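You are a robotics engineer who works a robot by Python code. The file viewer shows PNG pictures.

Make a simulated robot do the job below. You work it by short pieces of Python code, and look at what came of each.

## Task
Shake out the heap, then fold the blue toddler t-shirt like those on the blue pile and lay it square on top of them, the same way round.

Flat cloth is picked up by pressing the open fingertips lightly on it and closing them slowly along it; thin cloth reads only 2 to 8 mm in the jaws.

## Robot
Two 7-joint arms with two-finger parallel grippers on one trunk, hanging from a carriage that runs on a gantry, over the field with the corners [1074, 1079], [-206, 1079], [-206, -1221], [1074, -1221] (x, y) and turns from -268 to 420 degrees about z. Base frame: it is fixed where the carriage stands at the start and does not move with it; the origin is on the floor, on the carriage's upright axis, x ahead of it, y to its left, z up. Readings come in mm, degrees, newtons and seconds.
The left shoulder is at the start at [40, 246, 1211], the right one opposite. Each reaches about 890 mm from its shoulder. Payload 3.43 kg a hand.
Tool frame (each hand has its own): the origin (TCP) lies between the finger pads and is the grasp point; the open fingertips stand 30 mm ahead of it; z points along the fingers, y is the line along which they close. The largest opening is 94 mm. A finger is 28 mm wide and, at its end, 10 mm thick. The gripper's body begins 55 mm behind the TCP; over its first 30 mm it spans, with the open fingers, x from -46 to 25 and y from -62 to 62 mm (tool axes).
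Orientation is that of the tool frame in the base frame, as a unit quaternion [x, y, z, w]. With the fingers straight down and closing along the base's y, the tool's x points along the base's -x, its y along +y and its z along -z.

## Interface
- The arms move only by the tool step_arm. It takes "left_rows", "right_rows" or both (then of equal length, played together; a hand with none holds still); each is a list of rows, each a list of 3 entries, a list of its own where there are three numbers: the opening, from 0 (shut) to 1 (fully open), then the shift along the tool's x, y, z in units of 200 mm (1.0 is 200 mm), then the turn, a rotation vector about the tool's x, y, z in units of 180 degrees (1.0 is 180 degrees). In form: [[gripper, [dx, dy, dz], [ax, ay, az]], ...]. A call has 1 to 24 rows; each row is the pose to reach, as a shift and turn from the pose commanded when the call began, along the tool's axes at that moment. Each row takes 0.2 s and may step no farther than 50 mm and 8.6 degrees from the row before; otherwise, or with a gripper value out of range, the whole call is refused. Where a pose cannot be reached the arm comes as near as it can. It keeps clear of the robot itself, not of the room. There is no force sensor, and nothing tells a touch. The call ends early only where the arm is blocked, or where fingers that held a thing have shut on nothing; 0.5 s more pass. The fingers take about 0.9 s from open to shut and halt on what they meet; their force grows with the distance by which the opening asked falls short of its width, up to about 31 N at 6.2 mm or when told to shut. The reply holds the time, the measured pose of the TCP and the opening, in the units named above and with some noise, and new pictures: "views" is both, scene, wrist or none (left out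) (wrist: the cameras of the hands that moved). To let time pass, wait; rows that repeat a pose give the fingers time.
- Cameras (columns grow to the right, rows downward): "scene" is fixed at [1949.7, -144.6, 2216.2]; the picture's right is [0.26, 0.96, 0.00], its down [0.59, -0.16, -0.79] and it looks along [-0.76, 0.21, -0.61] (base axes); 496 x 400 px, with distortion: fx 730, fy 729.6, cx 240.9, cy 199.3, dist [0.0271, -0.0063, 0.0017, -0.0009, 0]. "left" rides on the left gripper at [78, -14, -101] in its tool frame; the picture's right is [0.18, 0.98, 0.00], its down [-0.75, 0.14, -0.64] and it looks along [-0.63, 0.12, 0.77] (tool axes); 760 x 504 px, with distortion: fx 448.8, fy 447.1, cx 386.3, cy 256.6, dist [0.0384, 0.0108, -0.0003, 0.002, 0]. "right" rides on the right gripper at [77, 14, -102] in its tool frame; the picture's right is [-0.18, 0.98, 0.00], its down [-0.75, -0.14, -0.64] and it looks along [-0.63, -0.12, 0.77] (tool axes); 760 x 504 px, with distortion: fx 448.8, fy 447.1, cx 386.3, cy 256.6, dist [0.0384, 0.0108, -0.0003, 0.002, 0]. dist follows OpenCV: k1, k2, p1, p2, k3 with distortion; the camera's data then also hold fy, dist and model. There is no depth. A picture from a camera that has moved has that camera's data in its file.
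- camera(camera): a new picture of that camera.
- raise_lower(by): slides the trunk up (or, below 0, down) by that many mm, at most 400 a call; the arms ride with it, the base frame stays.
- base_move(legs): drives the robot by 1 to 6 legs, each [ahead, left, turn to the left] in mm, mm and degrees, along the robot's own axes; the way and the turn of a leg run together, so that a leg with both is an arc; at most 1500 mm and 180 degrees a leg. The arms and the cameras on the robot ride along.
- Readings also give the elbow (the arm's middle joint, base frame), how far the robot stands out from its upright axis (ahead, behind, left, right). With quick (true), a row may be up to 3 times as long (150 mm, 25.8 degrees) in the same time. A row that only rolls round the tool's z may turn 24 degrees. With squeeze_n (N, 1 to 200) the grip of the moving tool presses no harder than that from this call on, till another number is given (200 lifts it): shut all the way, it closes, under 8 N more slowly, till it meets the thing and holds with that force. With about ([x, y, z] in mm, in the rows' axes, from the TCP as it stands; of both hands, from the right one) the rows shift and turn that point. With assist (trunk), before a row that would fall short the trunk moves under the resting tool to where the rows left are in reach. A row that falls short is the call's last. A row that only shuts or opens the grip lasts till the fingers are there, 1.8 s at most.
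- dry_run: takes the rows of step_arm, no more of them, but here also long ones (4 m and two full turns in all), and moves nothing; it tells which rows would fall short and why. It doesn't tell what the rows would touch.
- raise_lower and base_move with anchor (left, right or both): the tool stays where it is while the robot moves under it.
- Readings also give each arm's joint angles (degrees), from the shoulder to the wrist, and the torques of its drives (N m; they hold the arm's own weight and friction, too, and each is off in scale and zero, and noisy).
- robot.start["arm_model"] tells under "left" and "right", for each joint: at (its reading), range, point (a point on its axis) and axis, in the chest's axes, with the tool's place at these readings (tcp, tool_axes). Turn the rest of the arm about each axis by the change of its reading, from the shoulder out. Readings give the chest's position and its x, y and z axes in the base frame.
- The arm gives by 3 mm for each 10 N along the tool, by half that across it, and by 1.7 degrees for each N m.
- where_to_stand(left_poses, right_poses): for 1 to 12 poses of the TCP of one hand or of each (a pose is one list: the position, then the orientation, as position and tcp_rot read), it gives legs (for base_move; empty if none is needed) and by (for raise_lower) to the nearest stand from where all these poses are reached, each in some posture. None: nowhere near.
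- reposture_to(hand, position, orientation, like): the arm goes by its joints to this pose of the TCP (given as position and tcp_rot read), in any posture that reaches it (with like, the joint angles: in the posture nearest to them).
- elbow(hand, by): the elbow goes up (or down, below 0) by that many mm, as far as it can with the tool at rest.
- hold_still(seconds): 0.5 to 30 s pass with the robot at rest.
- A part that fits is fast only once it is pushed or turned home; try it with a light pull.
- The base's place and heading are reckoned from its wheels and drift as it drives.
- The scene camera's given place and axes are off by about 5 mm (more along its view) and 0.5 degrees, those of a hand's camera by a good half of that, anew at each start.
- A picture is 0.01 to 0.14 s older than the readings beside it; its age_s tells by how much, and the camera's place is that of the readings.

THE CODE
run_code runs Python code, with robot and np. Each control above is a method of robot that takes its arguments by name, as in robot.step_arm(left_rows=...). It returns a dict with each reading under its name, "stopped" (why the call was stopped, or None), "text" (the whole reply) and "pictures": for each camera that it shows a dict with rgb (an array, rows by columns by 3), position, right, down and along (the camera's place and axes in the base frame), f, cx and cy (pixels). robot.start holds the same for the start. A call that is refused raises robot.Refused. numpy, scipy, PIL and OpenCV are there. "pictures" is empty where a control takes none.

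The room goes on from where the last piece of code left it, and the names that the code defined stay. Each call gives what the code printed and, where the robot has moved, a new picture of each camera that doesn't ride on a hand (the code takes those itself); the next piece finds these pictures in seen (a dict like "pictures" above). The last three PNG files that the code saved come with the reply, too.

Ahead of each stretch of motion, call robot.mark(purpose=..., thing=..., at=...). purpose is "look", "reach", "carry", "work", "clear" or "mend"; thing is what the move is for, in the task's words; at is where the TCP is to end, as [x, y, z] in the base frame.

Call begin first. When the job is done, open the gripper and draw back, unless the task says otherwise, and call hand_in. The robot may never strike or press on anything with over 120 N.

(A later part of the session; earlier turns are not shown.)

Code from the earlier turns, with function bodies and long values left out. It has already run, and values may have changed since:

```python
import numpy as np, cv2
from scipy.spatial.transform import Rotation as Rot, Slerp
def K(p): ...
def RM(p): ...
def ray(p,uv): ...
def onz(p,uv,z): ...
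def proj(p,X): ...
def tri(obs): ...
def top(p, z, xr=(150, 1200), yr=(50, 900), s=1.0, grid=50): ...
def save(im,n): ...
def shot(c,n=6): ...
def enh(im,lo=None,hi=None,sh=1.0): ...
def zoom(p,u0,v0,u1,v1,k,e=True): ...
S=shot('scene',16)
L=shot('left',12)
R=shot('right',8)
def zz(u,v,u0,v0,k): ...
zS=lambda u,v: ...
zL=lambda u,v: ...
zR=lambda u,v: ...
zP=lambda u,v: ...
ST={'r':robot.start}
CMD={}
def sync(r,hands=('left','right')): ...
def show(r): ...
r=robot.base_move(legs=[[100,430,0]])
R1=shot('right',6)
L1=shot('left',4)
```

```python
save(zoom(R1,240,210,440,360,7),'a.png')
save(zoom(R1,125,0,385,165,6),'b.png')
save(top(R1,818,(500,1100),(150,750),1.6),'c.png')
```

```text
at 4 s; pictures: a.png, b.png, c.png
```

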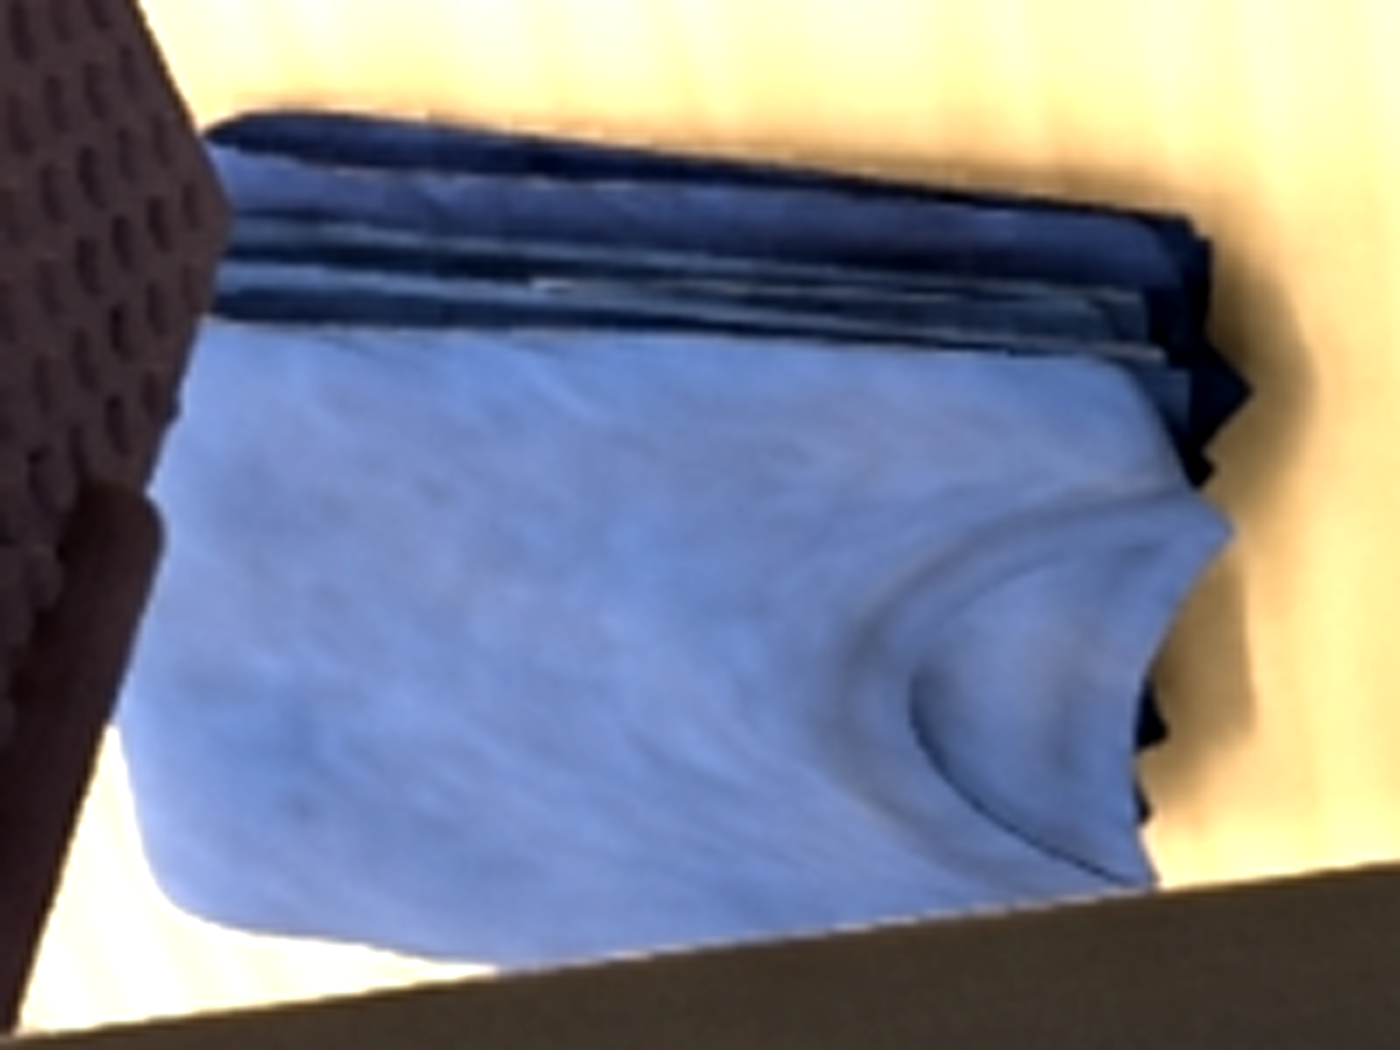

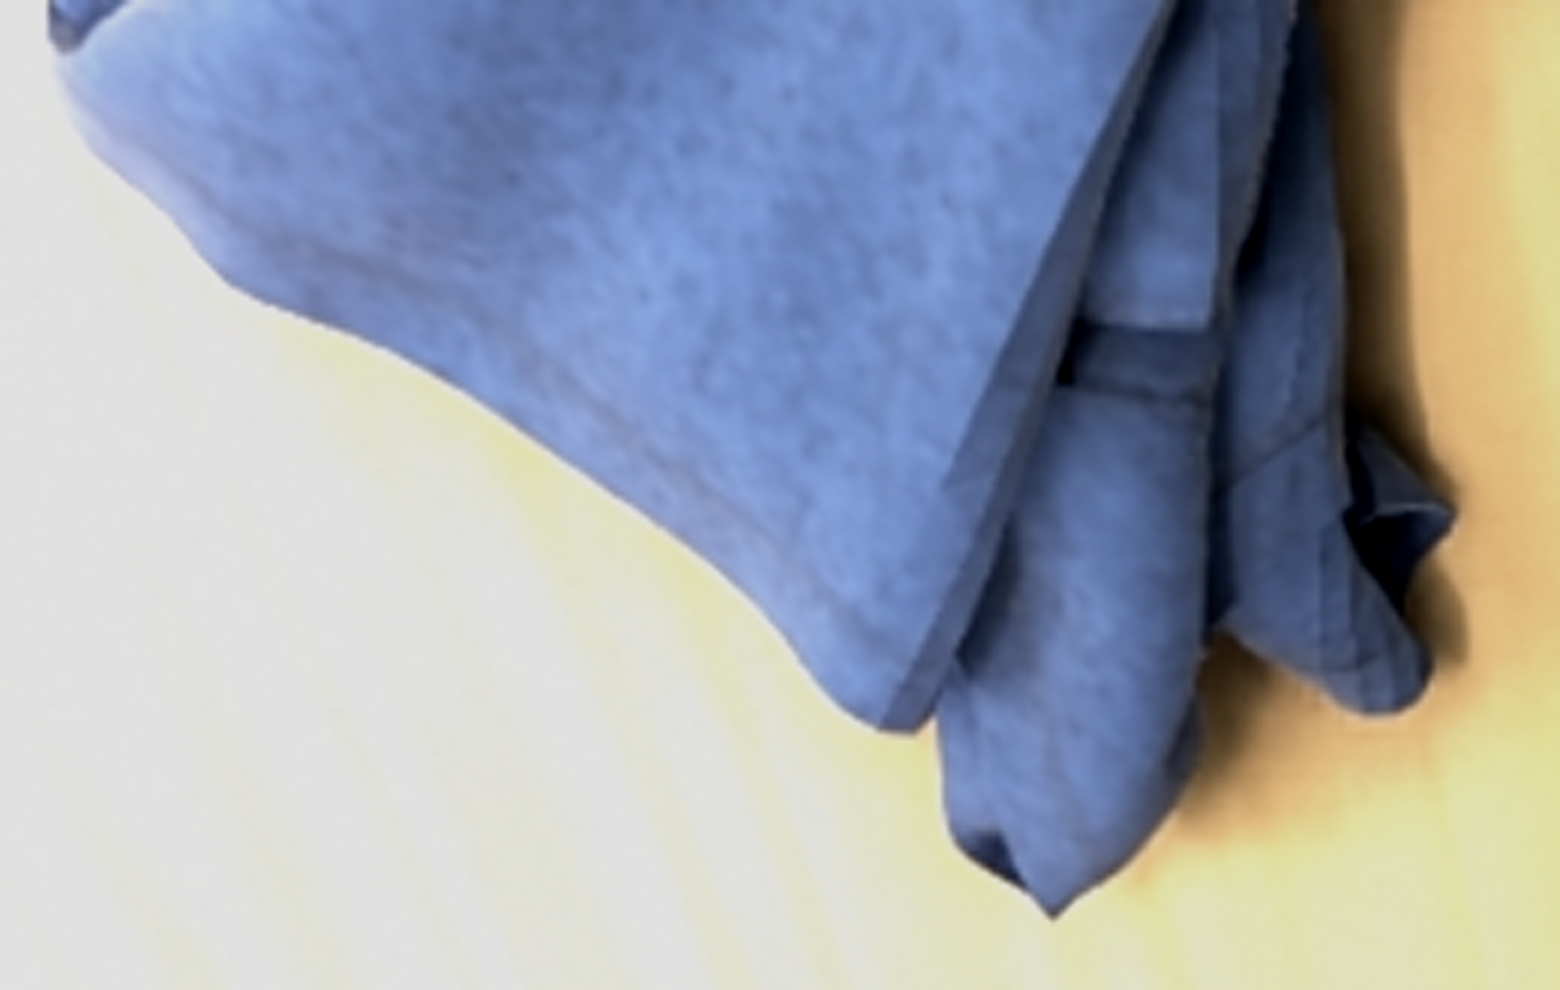

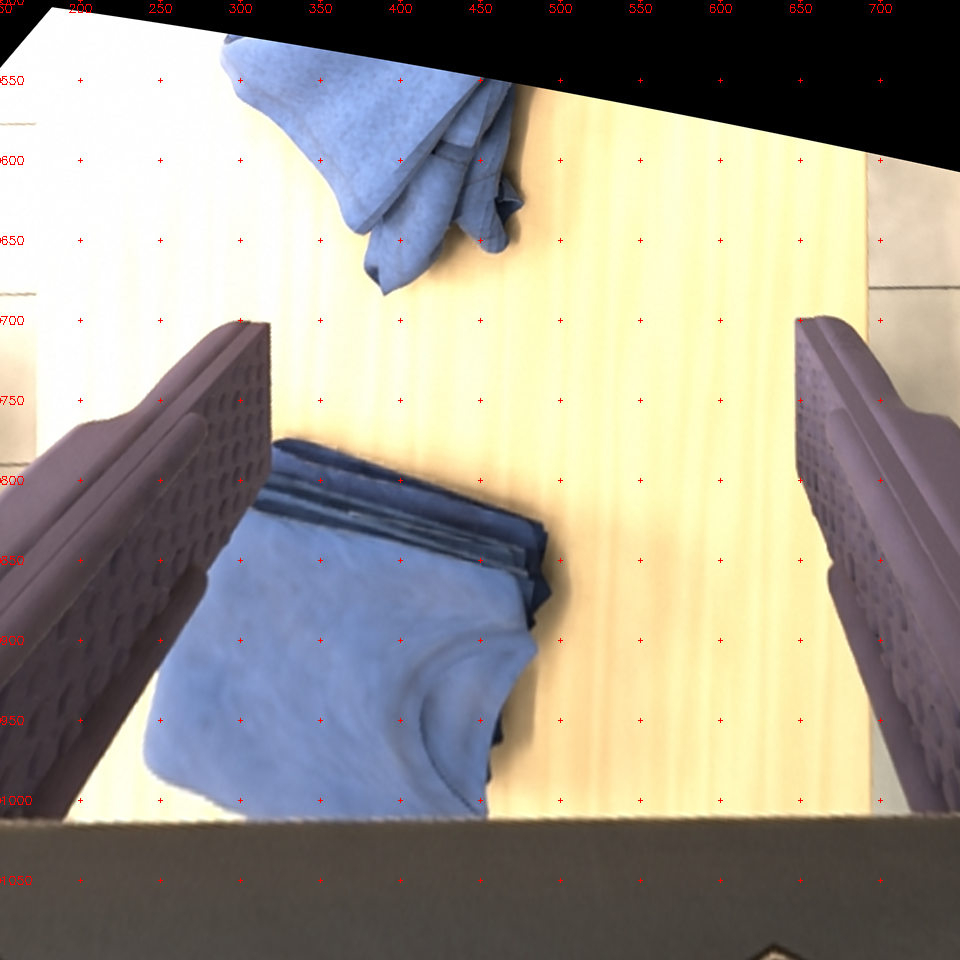

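```python
def edge_y(p,z,xs,y0,y1):
    out=[]
    for x in xs:
        im=top(p,z,(x-6,x+6),(y0,y1),2.0,0).astype(float).mean(0)
        g=im[:,0]-im[:,2]
        d=np.abs(np.gradient(cv2.GaussianBlur(g[None],(0,0),1.5)[0]))
        out.append(y0+d.argmax()/2)
    return np.round(out,1)
for z in (812,818,824):
    print(z)
    print(' near edge L',edge_y(L,z,[420,460,500],140,200),'R',edge_y(R,z,[500,560,700,850],150,190),'R1',edge_y(R1,z,[560,700,760],150,190))
    print(' far edge L',edge_y(L,z,[350,420,490],660,720),'R1',edge_y(R1,z,[620,680,980],670,720),'L1',edge_y(L1,z,[480,520],670,720))
zR1=lambda u,v: zz(u,v,125,0,6)
print('A',tri([(R1,zR1(900,733)),(R,zR(620,680))]),tri([(R1,zR1(900,733)),(L,zL(500,985))]))
print('roll',tri([(R1,zR1(1053,917)),(R,zR(535,825))]))
print('collar',tri([(R1,zR1(1453,515)),(L,zL(913,920))]))
print('bend',tri([(R1,zR1(52,55)),(R,zR(105,125))]))
zQ=lambda u,v: zz(u,v,240,210,7)
print('pile collar pt',tri([(R1,zQ(1233,530)),(S,zP(1592,212))]))
```

```text
812
 near edge L [169.5 169.5 169. ] R [163.5 164.  171.  169.5] R1 [154.5 168.  168. ]
 far edge L [697.  696.5 696.5] R1 [694.5 695.  697. ] L1 [688. 688.]
818
 near edge L [173.  173.  172.5] R [163.  163.  170.  169.5] R1 [154. 173. 173.]
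 far edge L [692. 692. 692.] R1 [692.  692.5 695. ] L1 [690. 690.]
824
 near edge L [176.5 176.  176. ] R [162.  162.  169.  169.5] R1 [158.5 177.5 177.5]
 far edge L [687.5 687.  682. ] R1 [690.  690.5 692.5] L1 [692. 692.]
A (array([628.6, 389.6, 861.5]), [np.float64(1.2303578707957532), np.float64(1.2303578707959595)]) (array([636.3, 383.7, 844.2]), [np.float64(0.23532759964886396), np.float64(0.2353275996487758)])
roll (array([671.8, 397.7, 842. ]), [np.float64(1.4015552329474599), np.float64(1.4015552329474978)])
collar (array([628.3, 476.9, 813.3]), [np.float64(0.8213480131768017), np.float64(0.8213480131766512)])
bend (array([522.9, 295. , 827.8]), [np.float64(3.445361686684507), np.float64(3.44536168668466)])
pile collar pt (array([864.2, 494.9, 864.9]), [np.float64(5.528097782985983), np.float64(5.528097782986012)])
at 4 s; pictures: none, as the robot has not moved
```

```python
from scipy.optimize import least_squares
AM=robot.start['arm_model']
def fk(h,q,pts=False):
    m=AM[h]; Rm=np.eye(3); t=np.zeros(3); PP=[]
    for i in range(7):
        a=np.array(m['axis'][i],float); a/=np.linalg.norm(a); p=np.array(m['point'][i])
        PP.append(Rm@p+t)
        Ri=Rot.from_rotvec(a*np.radians(q[i]-m['at'][i])).as_matrix()
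        t=Rm@(p-Ri@p)+t; Rm=Rm@Ri
    pos=Rm@np.array(m['tcp'])+t; Rt=Rm@np.array(m['tool_axes']).T
    return (pos,Rt,np.array(PP)) if pts else (pos,Rt)
def chest(r): return np.array(r['chest position']),np.array(r['chest axes']).T
def ik(h,pos,rot,q0,C,w=0.02,mid=0.0):
    c,A=C; p=A.T@(np.array(pos)-c); Rt=A.T@rot.as_matrix()
    rg=np.array(AM[h]['range']); q0=np.clip(np.array(q0,float),rg[:,0]+1.01,rg[:,1]-1.01)
    def f(q):
        a,b=fk(h,q)
        return np.r_[a-p,Rot.from_matrix(b@Rt.T).as_rotvec()*300,w*(q-q0),mid*((q-rg.mean(1))/(np.ptp(rg,axis=1)/2))**3]
    s=least_squares(f,q0,bounds=(rg[:,0]+1,rg[:,1]-1))
    return s.x,np.linalg.norm(s.fun[:6])
R0=Rot.from_quat([0,1,0,0])
def ori(hd,tilt=0,tdir=0):
    # hd: heading in which the camera looks; fingertips lean by tilt towards heading tdir
    ax=np.array([np.sin(np.radians(tdir)),-np.cos(np.radians(tdir)),0])
    return Rot.from_rotvec(ax*np.radians(tilt))*Rot.from_euler('z',hd,degrees=True)*R0
print(ori(0,30,0).as_matrix()[:,2], ori(0,30,90).as_matrix()[:,2])
r=ST['r']; C=chest(r)
for h in ('left','right'): print(fk(h,r[h+'_joint angles'])[0]+C[0], r[h+'_position'])
rng=np.random.default_rng(0)
for h,pos,hd in [('right',(490,330,846),90),('right',(490,330,846),0),('right',(490,330,846),-90),('left',(620,395,880),-90),('left',(620,395,880),0)]:
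    print(h,pos,hd); rg=np.array(AM[h]['range']); sol=[]
    q,e=ik(h,pos,ori(hd),r[h+'_joint angles'],C); print('  near',q,round(e,1),fk(h,q,True)[2][3]+C[0])
    for i in range(12):
        q,e=ik(h,pos,ori(hd),rng.uniform(rg[:,0],rg[:,1]),C,w=0,mid=1)
        if e<1 and all(np.abs(q-s).max()>10 for s in sol): sol.append(q); print('   ',q,fk(h,q,True)[2][3]+C[0])
```

```text
[ 0.5  0.  -0.9] [ 0.   0.5 -0.9]
[ 447.8  833.5 1099.4] [447.7, 833.8, 1099.4]
[ 555.1  508.7 1165.4] [555.1, 508.9, 1165.6]
right (490, 330, 846) 90
  near [  97.5  -22.  -146.   143.   -83.   -54.8 -171. ] 230.0 [ 447.9  324.7 1224.8]
    [  98.6   22.3 -119.3  113.6  -63.    -2.7   88.6] [ 462.1   78.3 1243.7]
right (490, 330, 846) 0
  near [ 118.5    4.7 -146.   116.3  -31.8    6.5 -169.9] 0.0 [ 450.1  171.4 1349.1]
right (490, 330, 846) -90
  near [ 114.3   10.  -139.9  115.8  -40.1    4.7  -83.2] 0.0 [ 456.7  142.4 1327.1]
left (620, 395, 880) -90
  near [-65.  146.   55.5 115.5 -44.6   7.1  80.6] 187.6 [ 414.8  842.1 1319. ]
    [  99.1   -3.8 -118.4   71.3  -65.    17.6   76.8] [ 474.   624.2 1249. ]
left (620, 395, 880) 0
  near [-65.  146.   55.5 115.5 -44.6   7.1 170.6] 187.6 [ 414.8  842.1 1319. ]
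    [  94.7   -2.3 -111.    69.1  -71.7   11.9  162.4] [ 476.8  631.5 1227. ]
    [ 114.2  -14.1 -144.9   78.8  -31.9   33.1 -171. ] [ 445.8  573.9 1319.8]
at 4 s; pictures: none, as the robot has not moved
```

```python
def cur(h): return (CMD[h][0].copy(),CMD[h][1],CMD[h][2])
def nrows(a,b,v=45,w=8.0):
    return max(1,int(np.ceil(max(np.linalg.norm(np.array(b[0])-a[0])/v,np.degrees((b[1]*a[1].inv()).magnitude())/w))))
def seg(a,b,n=None,ease=False,**k):
    n=n or nrows(a,b,**k); out=[]; rv=(b[1]*a[1].inv()).as_rotvec()
    for i in range(1,n+1):
        t=i/n
        if ease: t=0.5*t+0.5*(1-np.cos(np.pi*t))/2
        out.append((np.array(a[0],float)*(1-t)+np.array(b[0],float)*t,Rot.from_rotvec(rv*t)*a[1],a[2]*(1-t)+b[2]*t))
    return out
def chain(a,keys,ns):
    out=[]
    for b,n in zip(keys,ns): out+=seg(a,b,n); a=b
    return out
def torows(h,poses):
    p0,r0,_=CMD[h]
    return [[float(np.clip(g,0,1)),(r0.inv().apply(np.array(p)-p0)/200).tolist(),((r0.inv()*r).as_rotvec()/np.pi).tolist()] for p,r,g in poses]
def pad(l,r):
    if l and r:
        n=max(len(l),len(r)); l=l+[l[-1]]*(n-len(l)); r=r+[r[-1]]*(n-len(r))
    return l,r
def dry(left=None,right=None):
    left,right=pad(left,right); kw={}
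    def thin(x): 
        idx=np.unique(np.linspace(0,len(x)-1,min(24,len(x))).round().astype(int)); return [x[i] for i in idx]
    if left: kw['left_rows']=torows('left',thin(left))
    if right: kw['right_rows']=torows('right',thin(right))
    t=robot.dry_run(**kw)['text']; print(t); return t
def play(left=None,right=None,quiet=False,**opt):
    left,right=pad(left,right); n=len(left or right)
    for i in range(0,n,24):
        kw={}
        if left: kw['left_rows']=torows('left',left[i:i+24])
        if right: kw['right_rows']=torows('right',right[i:i+24])
        r=robot.step_arm(**kw,**opt); ST['r']=r
        for h,x in (('left',left),('right',right)):
            if x: q=x[i:i+24][-1]; CMD[h]=[np.array(q[0],float),q[1],q[2]]
        if r['stopped'] or 'short' in r['text']:
            print(r['text']); show(r); raise RuntimeError('stopped')
    if not quiet: show(r)
    return r
ZT=816
oA=ori(217,25,127); tipA=np.array([607,383,846.]); zA=oA.as_matrix()[:,2]
preA=(tipA-zA*(30+110),oA,0.6)
preB=(np.array([440,500,1030.]),ori(-55),0.6)
print(preA[0])
pr=seg(cur('right'),preA); pl=seg(cur('left'),preB,len(pr))
print(len(pr)); dry(pl,pr)
print(ik('right',preA[0],oA,ST['r']['right_joint angles'],C)); print(ik('left',preB[0],preB[1],[99,0,-118,90,-65,17,100],C))
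```

```text
[642.6 335.7 972.9]
18
left hand would fall short: row 16, 17, 18 (row 16: joint 1, 2 at its end (1 is at the shoulder); short by 10.0 mm and 2.0 degrees; the last pose is in reach with the trunk moved by 100.0 mm; with assist the robot looks for a place from which the rows are in reach)
(array([ 106.6,   20.3, -118.6,   76.1,  -61.2,   43.9,  -66.2]), np.float64(0.014740214656883483))
(array([ 118.5,   24. , -102.2,  128.1,  -73.5,   20.2,  139.3]), np.float64(0.008611942111827288))
at 4 s; pictures: scene
```

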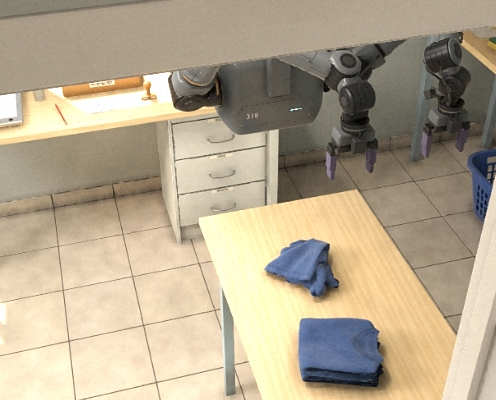

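```python
robot.mark(purpose='reach',thing='blue toddler t-shirt (top hem corner)',at=preA[0].round().tolist())
play(right=seg(cur('right'),preA,21,ease=True) if False else pr)
robot.mark(purpose='reach',thing='blue toddler t-shirt (other hem corner)',at=preB[0].tolist())
r=robot.reposture_to(hand='left',position=preB[0].tolist(),orientation=preB[1].as_quat().tolist(),like=[118,24,-102,128,-73,20,139])
ST['r']=r; CMD['left']=[preB[0],preB[1],1.0]; show(r)
R2=shot('right',4); L2=shot('left',6)
save(R2['rgb'],'a.png'); save(L2['rgb'],'b.png')
```

```text
stopped: None t 7.8 base [101.0, 424.8, -0.2] chest [99.6, 428.2, 1210.3]
left [447.7, 834.2, 1099.4] err [0.  0.4 0. ] 0.0 w 94.1 q [-1.4, 126.8, 9.0, 126.6, -70.7, 32.7, 135.8] el [176.0, 943.0, 1416.1]
right [643.3, 335.7, 972.6] err [ 0.7 -0.  -0.3] 0.2 w 56.7 q [105.1, 20.5, -116.0, 74.8, -64.2, 42.8, -68.3] el [459.0, 89.0, 1282.0]
Traceback (most recent call last):
  File "code11", line 5, in <module>
    r=robot.reposture_to(hand='left',position=preB[0].tolist(),orientation=preB[1].as_quat().tolist(),like=[118,24,-102,128,-73,20,139])
Refused: it found no way there; nothing moved
at 8 s; pictures: scene
```

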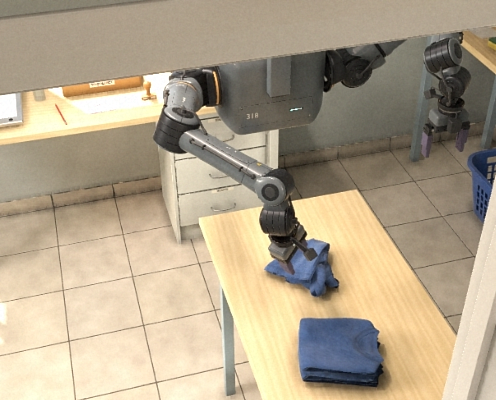

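```python
R2=shot('right',4); save(R2['rgb'],'a.png')
q0=np.array(ST['r']['left_joint angles']); C=chest(ST['r'])
def jl(h,q0,q1):
    Pp=np.array([fk(h,q0+(q1-q0)*t)[0] for t in np.linspace(0,1,21)])
    a,b=Pp[0],Pp[-1]; d=b-a; t=np.clip((Pp-a)@d/(d@d+1e-9),0,1)
    return round(np.linalg.norm(Pp-a-t[:,None]*d,axis=1).max()),round(min(a[2],b[2])-Pp[:,2].min())
for pos in [(440,500,1030),(450,600,1030),(480,700,1030),(500,800,1050),(450,830,1099),(520,600,1000)]:
  for qs in ([118,24,-102,128,-73,20,139],[100,50,-100,110,-80,0,100],[60,60,-60,110,-80,0,100]):
    q,e=ik('left',pos,ori(-55),qs,C); print(pos,q,round(e,1),jl('left',q0,q))
```

```text
(440, 500, 1030) [ 118.4   23.9 -102.1  128.1  -73.6   20.1  139.3] 0.0 (50, 0)
(440, 500, 1030) [109.9  24.8 -93.2 127.3 -83.   17.5 138.1] 0.0 (56, 8)
(440, 500, 1030) [109.9  24.8 -93.2 127.3 -83.   17.5 138.1] 0.0 (56, 8)
(450, 600, 1030) [ 120.9   41.6 -106.9  133.8  -77.1   19.3  126. ] 0.0 (51, 7)
(450, 600, 1030) [114.4  42.7 -99.4 133.4 -83.   18.  125.4] 0.0 (54, 11)
(450, 600, 1030) [114.4  42.7 -99.4 133.4 -83.   18.  125.4] 0.0 (54, 11)
(480, 700, 1030) [ 123.9   56.4 -113.3  128.6  -83.    17.6  104.5] 0.0 (62, 22)
(480, 700, 1030) [ 123.9   56.4 -113.3  128.6  -83.    17.6  104.5] 0.0 (62, 22)
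(480, 700, 1030) [ 123.9   56.4 -113.3  128.6  -83.    17.6  104.5] 0.0 (62, 22)
(500, 800, 1050) [ 142.4   62.9 -134.7  119.3  -83.    20.4   83.8] 0.0 (69, 45)
(500, 800, 1050) [ 142.4   62.9 -134.7  119.3  -83.    20.4   83.7] 0.0 (69, 45)
(500, 800, 1050) [ 142.4   62.9 -134.7  119.3  -83.    20.4   83.8] 0.0 (69, 45)
(450, 830, 1099) [ 159.8   62.  -146.   124.6  -83.    27.2   84.5] 33.4 (85, 62)
(450, 830, 1099) [ 159.8   62.  -146.   124.6  -83.    27.2   84.5] 33.4 (85, 62)
(450, 830, 1099) [ -2.3 127.8   9.4 126.6 -69.6  33.   81.7] 0.0 (0, 0)
(520, 600, 1000) [ 117.1   37.  -113.1  119.1  -74.3   15.7  114.9] 0.0 (63, 8)
(520, 600, 1000) [ 108.4   39.  -102.1  118.1  -83.    12.4  113.3] 0.0 (70, 13)
(520, 600, 1000) [ 108.4   39.  -102.1  118.1  -83.    12.4  113.3] 0.0 (70, 13)
at 8 s; pictures: a.png
```

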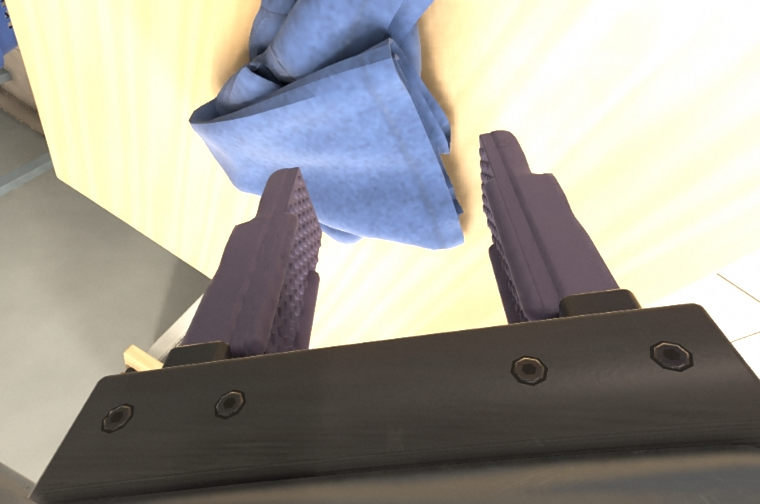

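```python
save(zoom(R2,180,0,490,260,5),'a.png')
zR2=lambda u,v: zz(u,v,180,0,5)
print('A',tri([(R2,(390,38)),(R1,zR1(900,733))]),tri([(R2,(390,38)),(R,zR(620,680))]))
print('bend',tri([(R2,(463,243)),(R1,zR1(60,85))]))
print(proj(R2,[tipA]))
```

```text
A (array([631.1, 387.4, 857.5]), [np.float64(0.515459648159443), np.float64(0.5154596481594645)]) (array([629.6, 389.3, 858. ]), [np.float64(2.479400548488517), np.float64(2.4794005484883788)])
bend (array([529. , 291.5, 830.7]), [np.float64(2.7482554035380544), np.float64(2.7482554035379803)])
[[387.2  76.2]]
at 8 s; pictures: a.png
```

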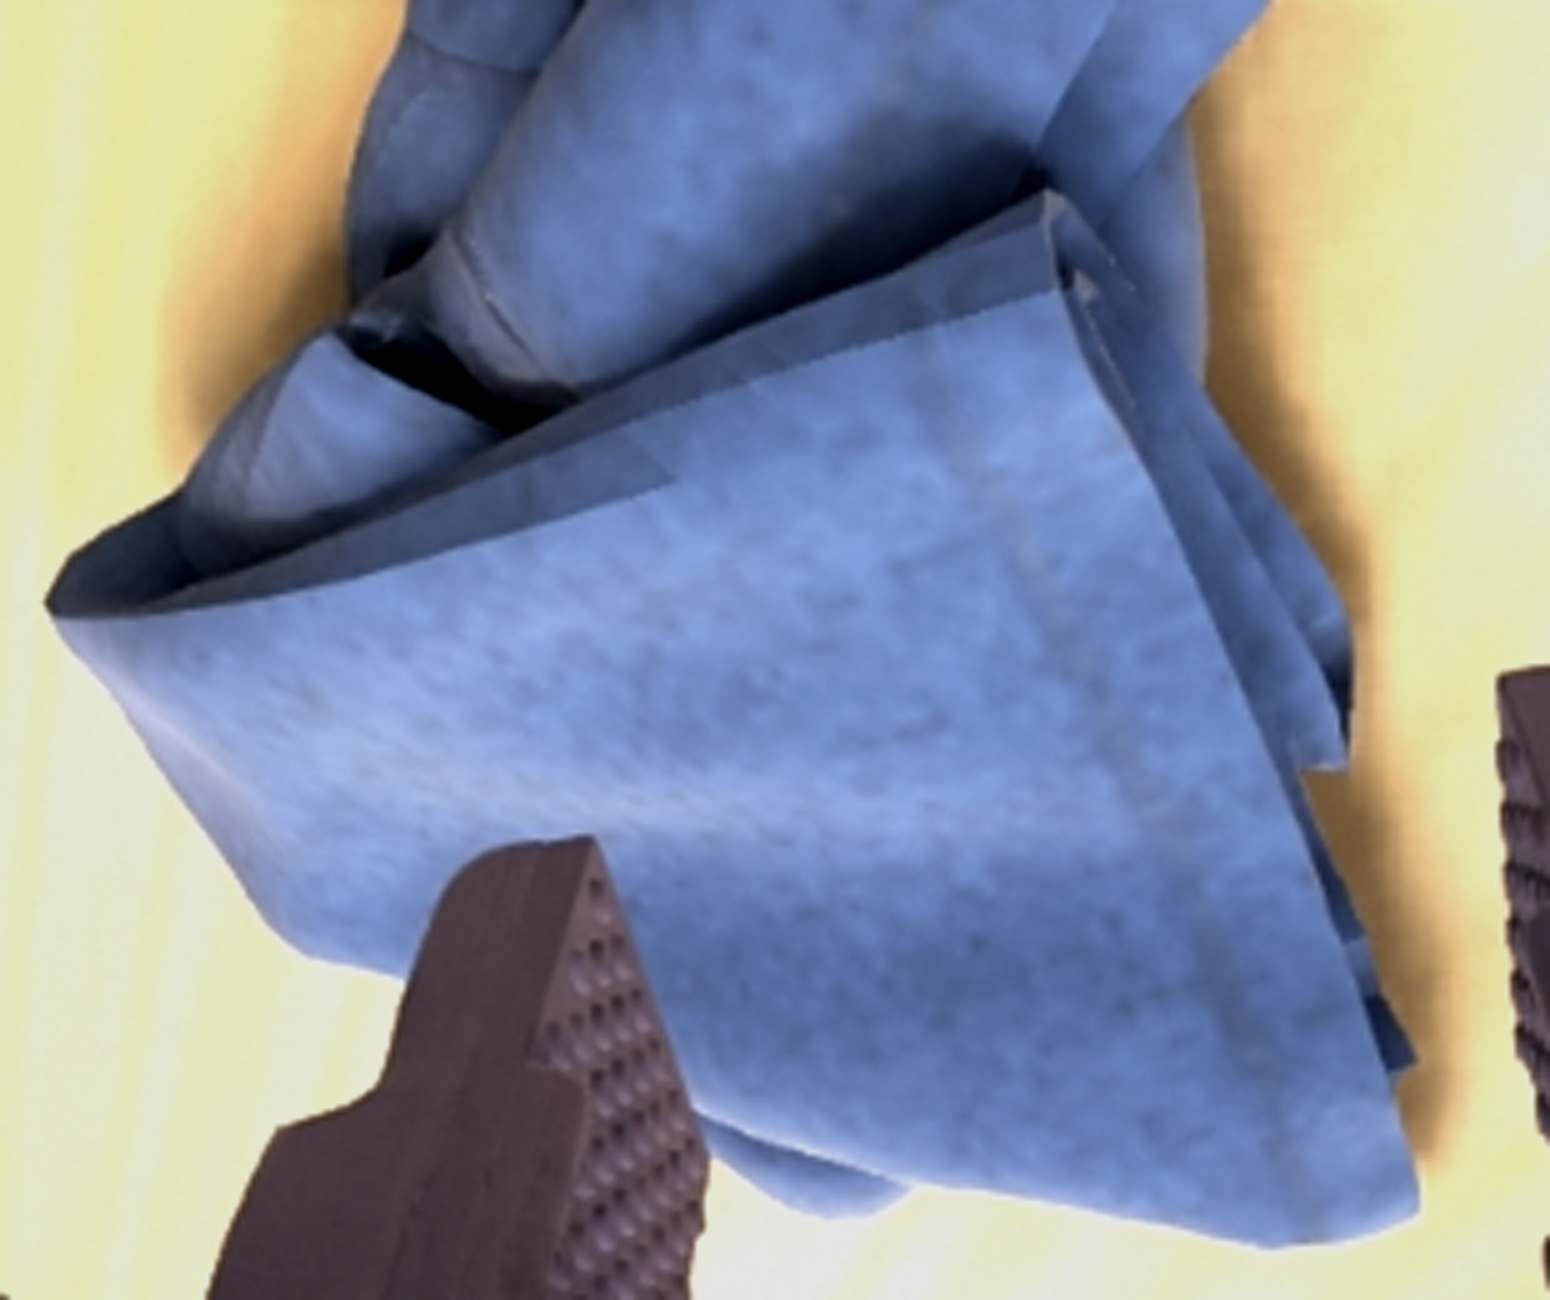

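```python
ok=False
for pos,hd,like in [((470,580,1030),-55,[118,38,-106,128,-76,19,126]),((520,600,1030),-70,[117,37,-113,119,-74,16,105]),((520,620,1080),-70,[125,37,-120,119,-70,25,105]),((560,640,1060),-80,[120,37,-120,110,-70,25,90])]:
    try:
        robot.mark(purpose='reach',thing='blue toddler t-shirt (other hem corner)',at=list(pos))
        r=robot.reposture_to(hand='left',position=list(pos),orientation=ori(hd).as_quat().tolist(),like=like)
        ST['r']=r; CMD['left']=[np.array(pos,float),ori(hd),1.0]; show(r); ok=True; break
    except robot.Refused as e: print(pos,e)
if ok:
    L2=shot('left',6); save(L2['rgb'],'b.png')
```

```text
(470, 580, 1030) it found no way there; nothing moved
(520, 600, 1030) it found no way there; nothing moved
(520, 620, 1080) it found no way there; nothing moved
(560, 640, 1060) it found no way there; nothing moved
at 8 s; pictures: scene
```

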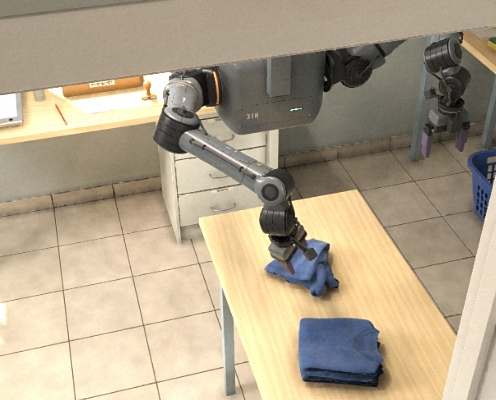

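```python
q0=np.array(ST['r']['left_joint angles']); q1=np.array([117,37,-113,119,-74,16,105.])
for t in np.linspace(0,1,11):
    p,Rt,PP=fk('left',q0+(q1-q0)*t,True); print(round(t,1),p+C[0],'tilt',round(np.degrees(np.arccos(-Rt[2,2]))),'hd',round(np.degrees(np.arctan2(-Rt[1,0],-Rt[0,0]))),'el',PP[3]+C[0])
for tgt in [((470,580,1030),-55),((520,450,1000),-90),((560,640,1060),-80)]:
    print(tgt); dry(left=seg(cur('left'),(np.array(tgt[0],float),ori(tgt[1]),1.0)))
```

```text
0.0 [ 447.8  833.9 1099.4] tilt 0 hd 0 el [ 175.6  942.7 1416.4]
0.1 [ 440.   852.7 1081.4] tilt 9 hd 4 el [ 142.   974.9 1370. ]
0.2 [ 440.3  847.6 1054.9] tilt 17 hd 5 el [ 129.   997.7 1315.8]
0.3 [ 449.7  820.6 1028.4] tilt 25 hd 2 el [ 138.  1010.7 1262.1]
0.4 [ 464.5  776.6 1008.5] tilt 31 hd -3 el [ 166.9 1013.5 1217.4]
0.5 [479.1 723.1 997.5] tilt 35 hd -11 el [ 210.9 1006.4 1188.2]
0.6 [489.1 668.8 993.5] tilt 35 hd -22 el [ 262.8  990.  1179.1]
0.7 [493.8 622.7 992.7] tilt 32 hd -34 el [ 314.9  965.5 1191.5]
0.8 [496.6 592.5 992. ] tilt 24 hd -46 el [ 359.3  933.9 1223.9]
0.9 [503.5 583.6 992.3] tilt 14 hd -57 el [ 389.7  896.7 1272. ]
1.0 [519.7 598.2 999.7] tilt 0 hd -65 el [ 401.6  855.4 1330.2]
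((470, 580, 1030), -55)
every row is in reach
((520, 450, 1000), -90)
left hand would fall short: row 9, 10, 11, 12 (row 9: joint 1, 2 at its end (1 is at the shoulder); short by 12.0 mm and 3.0 degrees; another posture of the arm reaches the last pose; with assist the robot looks for a place from which the rows are in reach)
((560, 640, 1060), -80)
every row is in reach
at 8 s; pictures: scene
```

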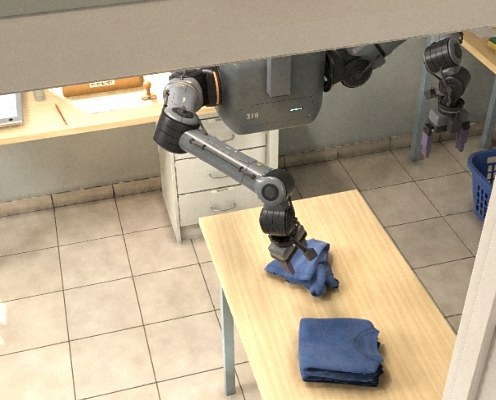

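```python
q1=np.array([122,37,-113,122,-72,20,115.])
print(fk('left',q1)[0]+C[0])
ok=False
for t in (0.85,0.7,0.6,0.5):
    q=q0+(q1-q0)*t; p,Rt=fk('left',q); pos=p+C[0]; ro=Rot.from_matrix(C[1]@Rt)
    try:
        robot.mark(purpose='reach',thing='blue toddler t-shirt (other hem corner)',at=pos.round().tolist())
        r=robot.reposture_to(hand='left',position=pos.tolist(),orientation=ro.as_quat().tolist(),like=q.tolist())
        ST['r']=r; CMD['left']=[pos,ro,1.0]; show(r); ok=True; print(t); break
    except robot.Refused as e: print(t,pos,e)
```

```text
[ 507.1  586.  1027.2]
stopped: None t 12.1 base [101.0, 424.8, -0.2] chest [99.6, 428.2, 1209.8]
left [490.6, 572.3, 1020.4] err [0.4 0.5 0.2] 0.1 w 94.1 q [102.9, 50.5, -93.8, 122.6, -72.5, 21.8, 117.9] el [373.0, 916.0, 1261.0]
right [643.0, 336.0, 972.8] err [ 0.4  0.3 -0.1] 0.3 w 56.7 q [105.2, 20.5, -116.0, 74.9, -64.2, 42.9, -68.4] el [459.0, 90.0, 1283.0]
0.85
at 12 s; pictures: scene
```

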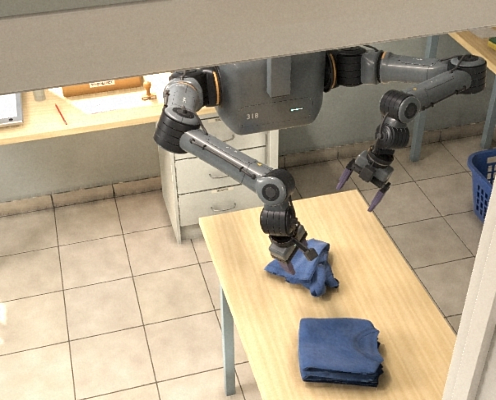

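```python
L2=shot('left',6); save(L2['rgb'],'b.png')
oA=ori(228,40,138); zA=oA.as_matrix()[:,2]; tipA=np.array([603,383,845.]); tcpA=tipA-30*zA
g=42/94
path=chain(cur('right'),[(tcpA-45*zA,oA,g),(tcpA,oA,g)],[4,3])
dry(right=path)
robot.mark(purpose='reach',thing='blue toddler t-shirt (top hem corner)',at=tcpA.round().tolist())
play(right=path)
R3=shot('right',3); L3=shot('left',4); save(R3['rgb'],'a.png'); save(L3['rgb'],'c.png')
```

```text
every row is in reach
stopped: None t 13.9 base [101.0, 424.8, -0.2] chest [99.7, 428.1, 1209.9]
left [490.7, 572.2, 1020.4] err [0.5 0.4 0.2] 0.1 w 94.1 q [102.8, 50.6, -93.7, 122.6, -72.5, 21.8, 117.9] el [373.0, 916.0, 1261.0]
right [617.8, 370.3, 868.6] err [0.5 0.2 0.6] 0.2 w 42.0 q [92.1, 11.1, -123.0, 59.6, -57.1, 57.5, -82.6] el [478.0, 143.0, 1205.0]
at 14 s; pictures: scene, b.png, a.png, c.png
```

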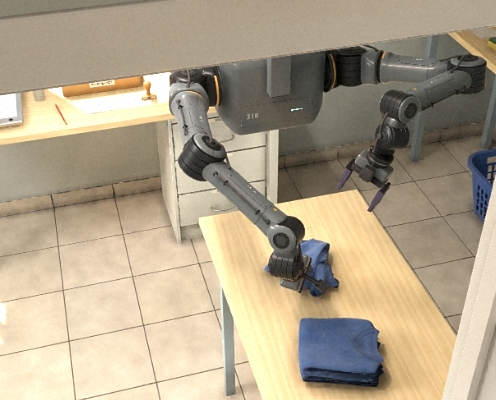

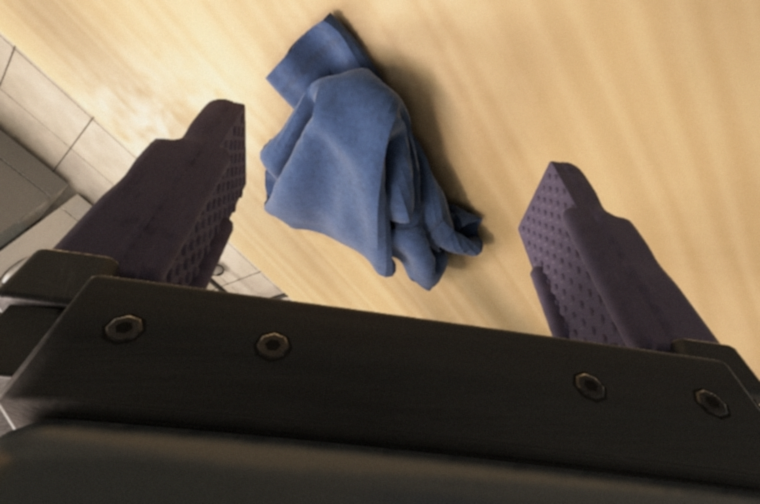

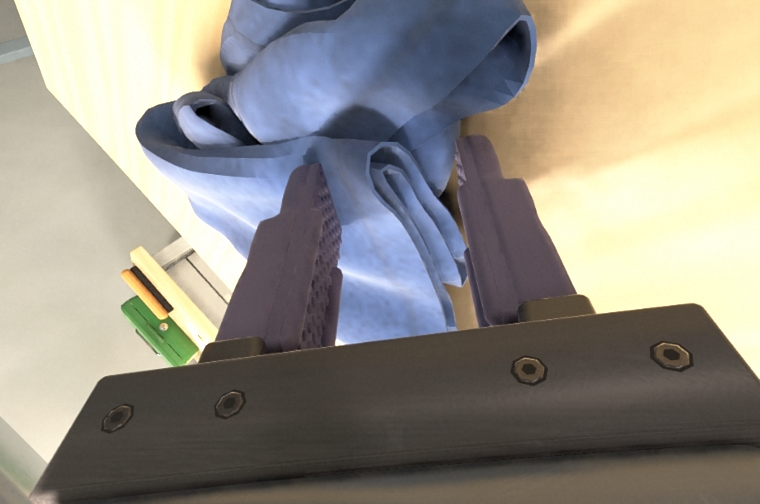

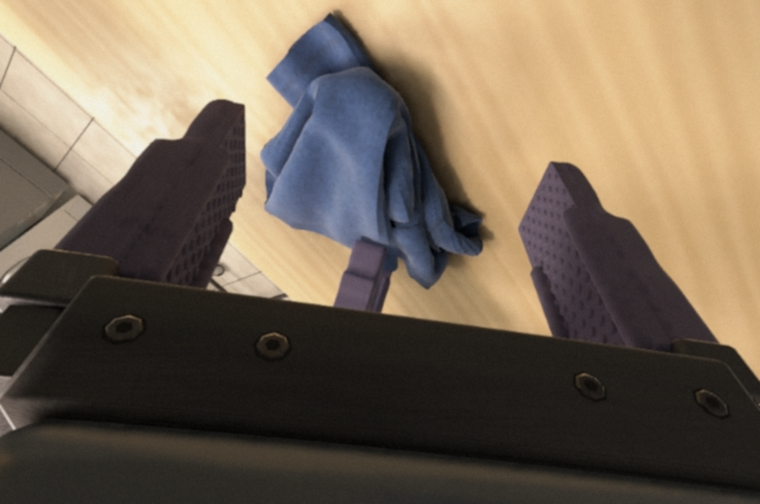

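```python
save(zoom(R3,280,80,540,350,5),'a.png')
save(zoom(L2,250,0,500,300,4),'b.png')
```

```text
at 14 s; pictures: a.png, b.png
```

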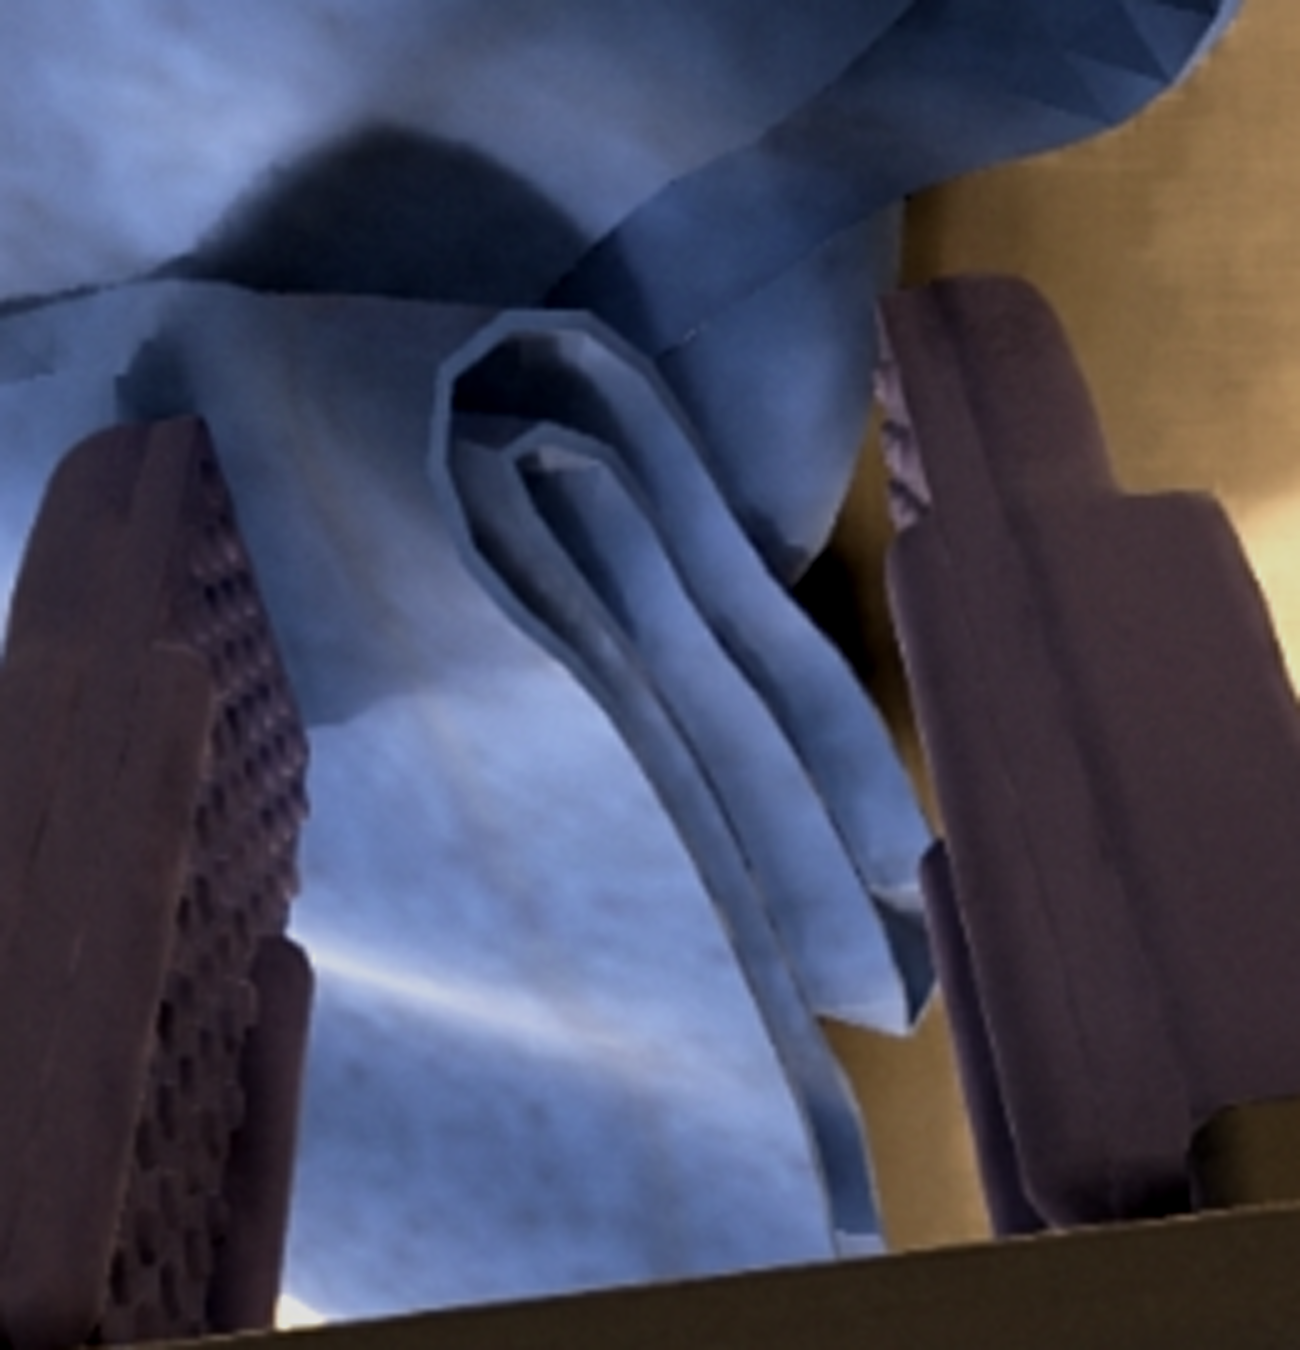

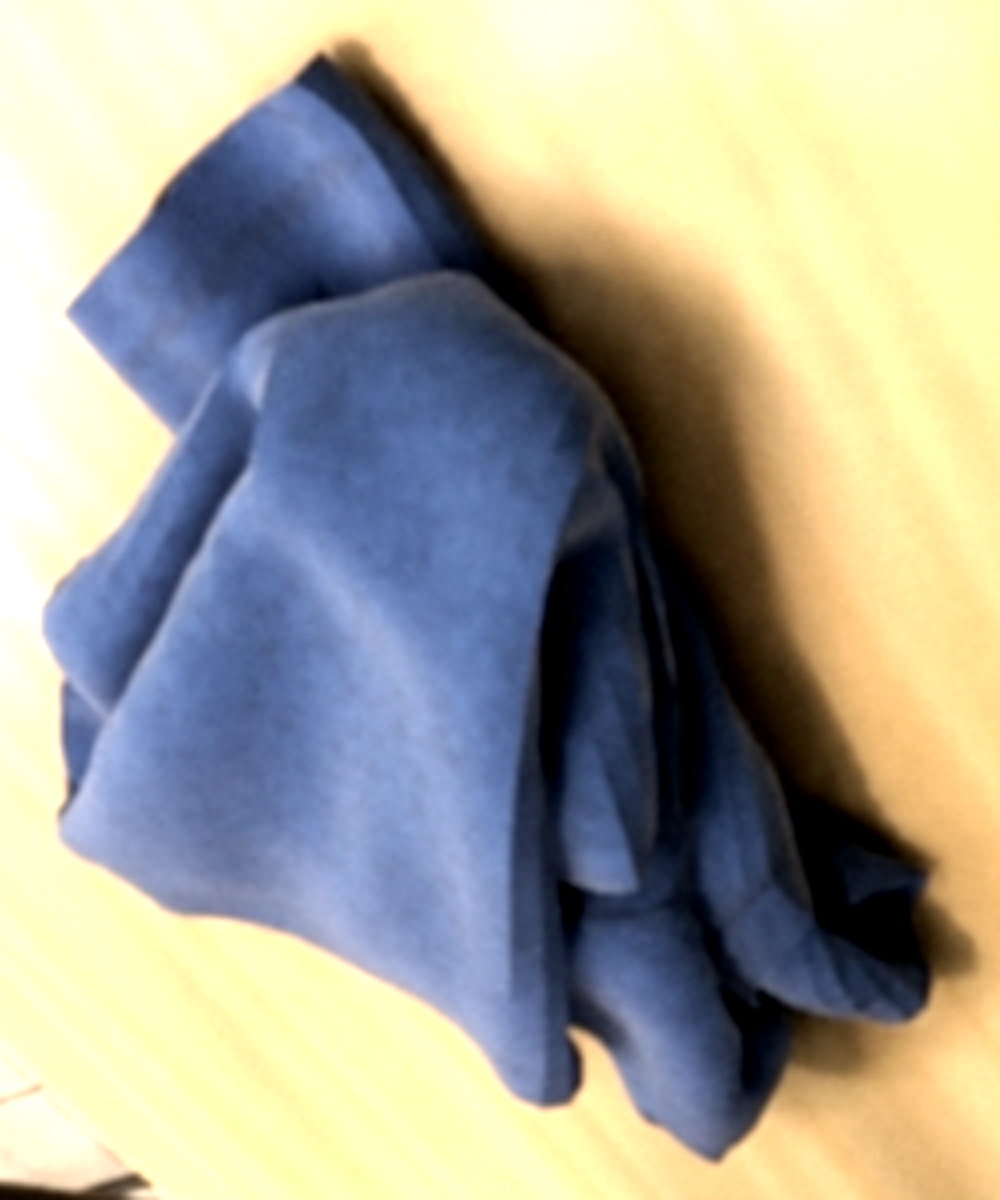

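```python
zR3=lambda u,v: zz(u,v,280,80,5)
print("A' ",tri([(R2,zR2(1345,770)),(R3,zR3(910,1035))]),tri([(R,zR(297,402)),(R3,zR3(910,1035))]),tri([(R,zR(297,402)),(R2,zR2(1345,770))]))
print("inner top",tri([(R2,zR2(1365,940)),(R3,zR3(885,1245))]))
print("fold",tri([(R2,zR2(1050,190)),(R3,zR3(560,312))]))
# hem curves: match along epipolar lines
def curve_tri(pa,ca,pb,cb):
    cb=np.array(cb,float); cb=np.vstack([np.linspace(cb[i],cb[i+1],40) for i in range(len(cb)-1)])
    for a in ca:
        res=[tri([(pa,a),(pb,b)]) for b in cb]; k=np.argmin([x[1][0] for x in res]); print(res[k][0],round(res[k][1][0],1),k)
print('top hem'); curve_tri(R3,[zR3(*x) for x in [(432,450),(470,570),(600,720),(700,890),(790,1090),(830,1240)]],R1,[zR1(*x) for x in [(885,730),(830,700),(760,610),(640,510),(400,355),(230,285),(100,155)]])
print('lower hem'); curve_tri(R3,[zR3(*x) for x in [(660,370),(790,590),(870,690),(935,840)]],R,[zR(*x) for x in [(540,615),(430,520),(345,490),(310,440),(295,405)]])
save(zoom(R,650,50,760,150,10),'a.png')
```

```text
A'  (array([579.7, 333.4, 831.3]), [np.float64(0.37706036803330645), np.float64(0.37706036803329285)]) (array([575.9, 335.1, 830.2]), [np.float64(2.5133680611421014), np.float64(2.5133680611421116)]) (array([576.5, 335.4, 828.9]), [np.float64(2.8491967808115195), np.float64(2.8491967808114684)])
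inner top (array([566.4, 319.1, 837.9]), [np.float64(0.03521706596197068), np.float64(0.03521706596204939)])
fold (array([628.2, 389.6, 853.2]), [np.float64(1.2361305109624758), np.float64(1.2361305109622518)])
top hem
[627.4 388.7 865.9] 0.2 0
[622.5 382.9 865.5] 0.0 32
[607.6 371.1 854.8] 0.0 85
[593.1 356.4 847.4] 0.0 122
[576.3 336.9 841.7] 0.1 148
[564.6 322.5 840.7] 0.1 173
lower hem
[620.8 384.7 843.6] 0.8 0
[606.  369.1 834.4] 0.0 32
[599.6 359.3 829. ] 0.0 60
[581.2 343.9 818. ] 0.2 159
at 14 s; pictures: a.png
```

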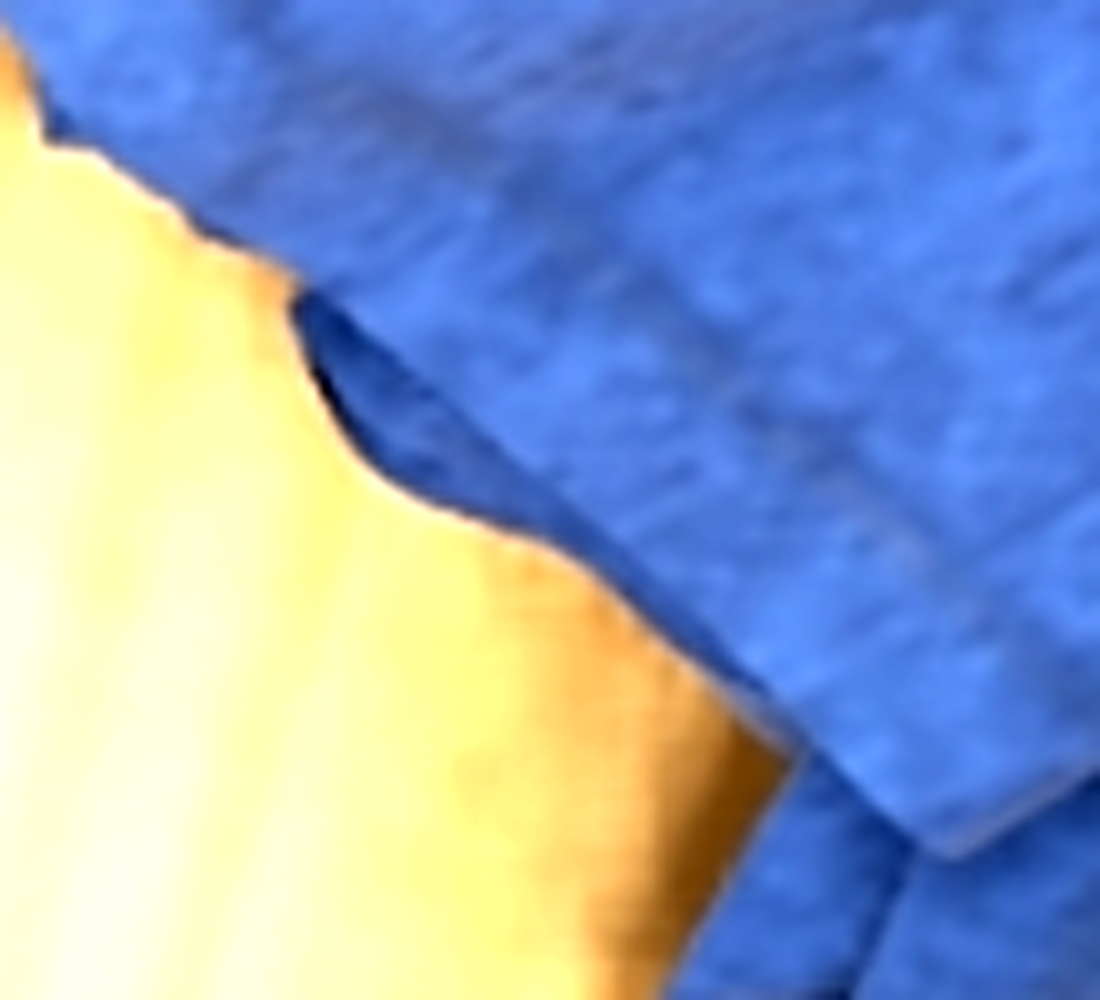

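```python
robot.mark(purpose='reach',thing='blue toddler t-shirt (hem)',at=tcpA.round().tolist())
p,o,g=cur('right')
play(right=[(p,o,0.3),(p,o,0.15),(p,o,0.0),(p,o,0.0)])
R4=shot('right',2); save(R4['rgb'],'a.png')
```

```text
stopped: None t 20.7 base [101.0, 424.8, -0.2] chest [99.6, 428.2, 1209.8]
left [490.6, 572.3, 1020.4] err [0.4 0.5 0.2] 0.1 w 94.1 q [102.8, 50.6, -93.7, 122.6, -72.5, 21.8, 117.9] el [373.0, 916.0, 1261.0]
right [617.8, 370.5, 868.1] err [0.5 0.4 0.1] 0.3 w 6.3 q [92.0, 11.0, -123.0, 59.5, -57.0, 57.5, -82.7] el [478.0, 143.0, 1205.0]
at 21 s; pictures: scene, a.png
```

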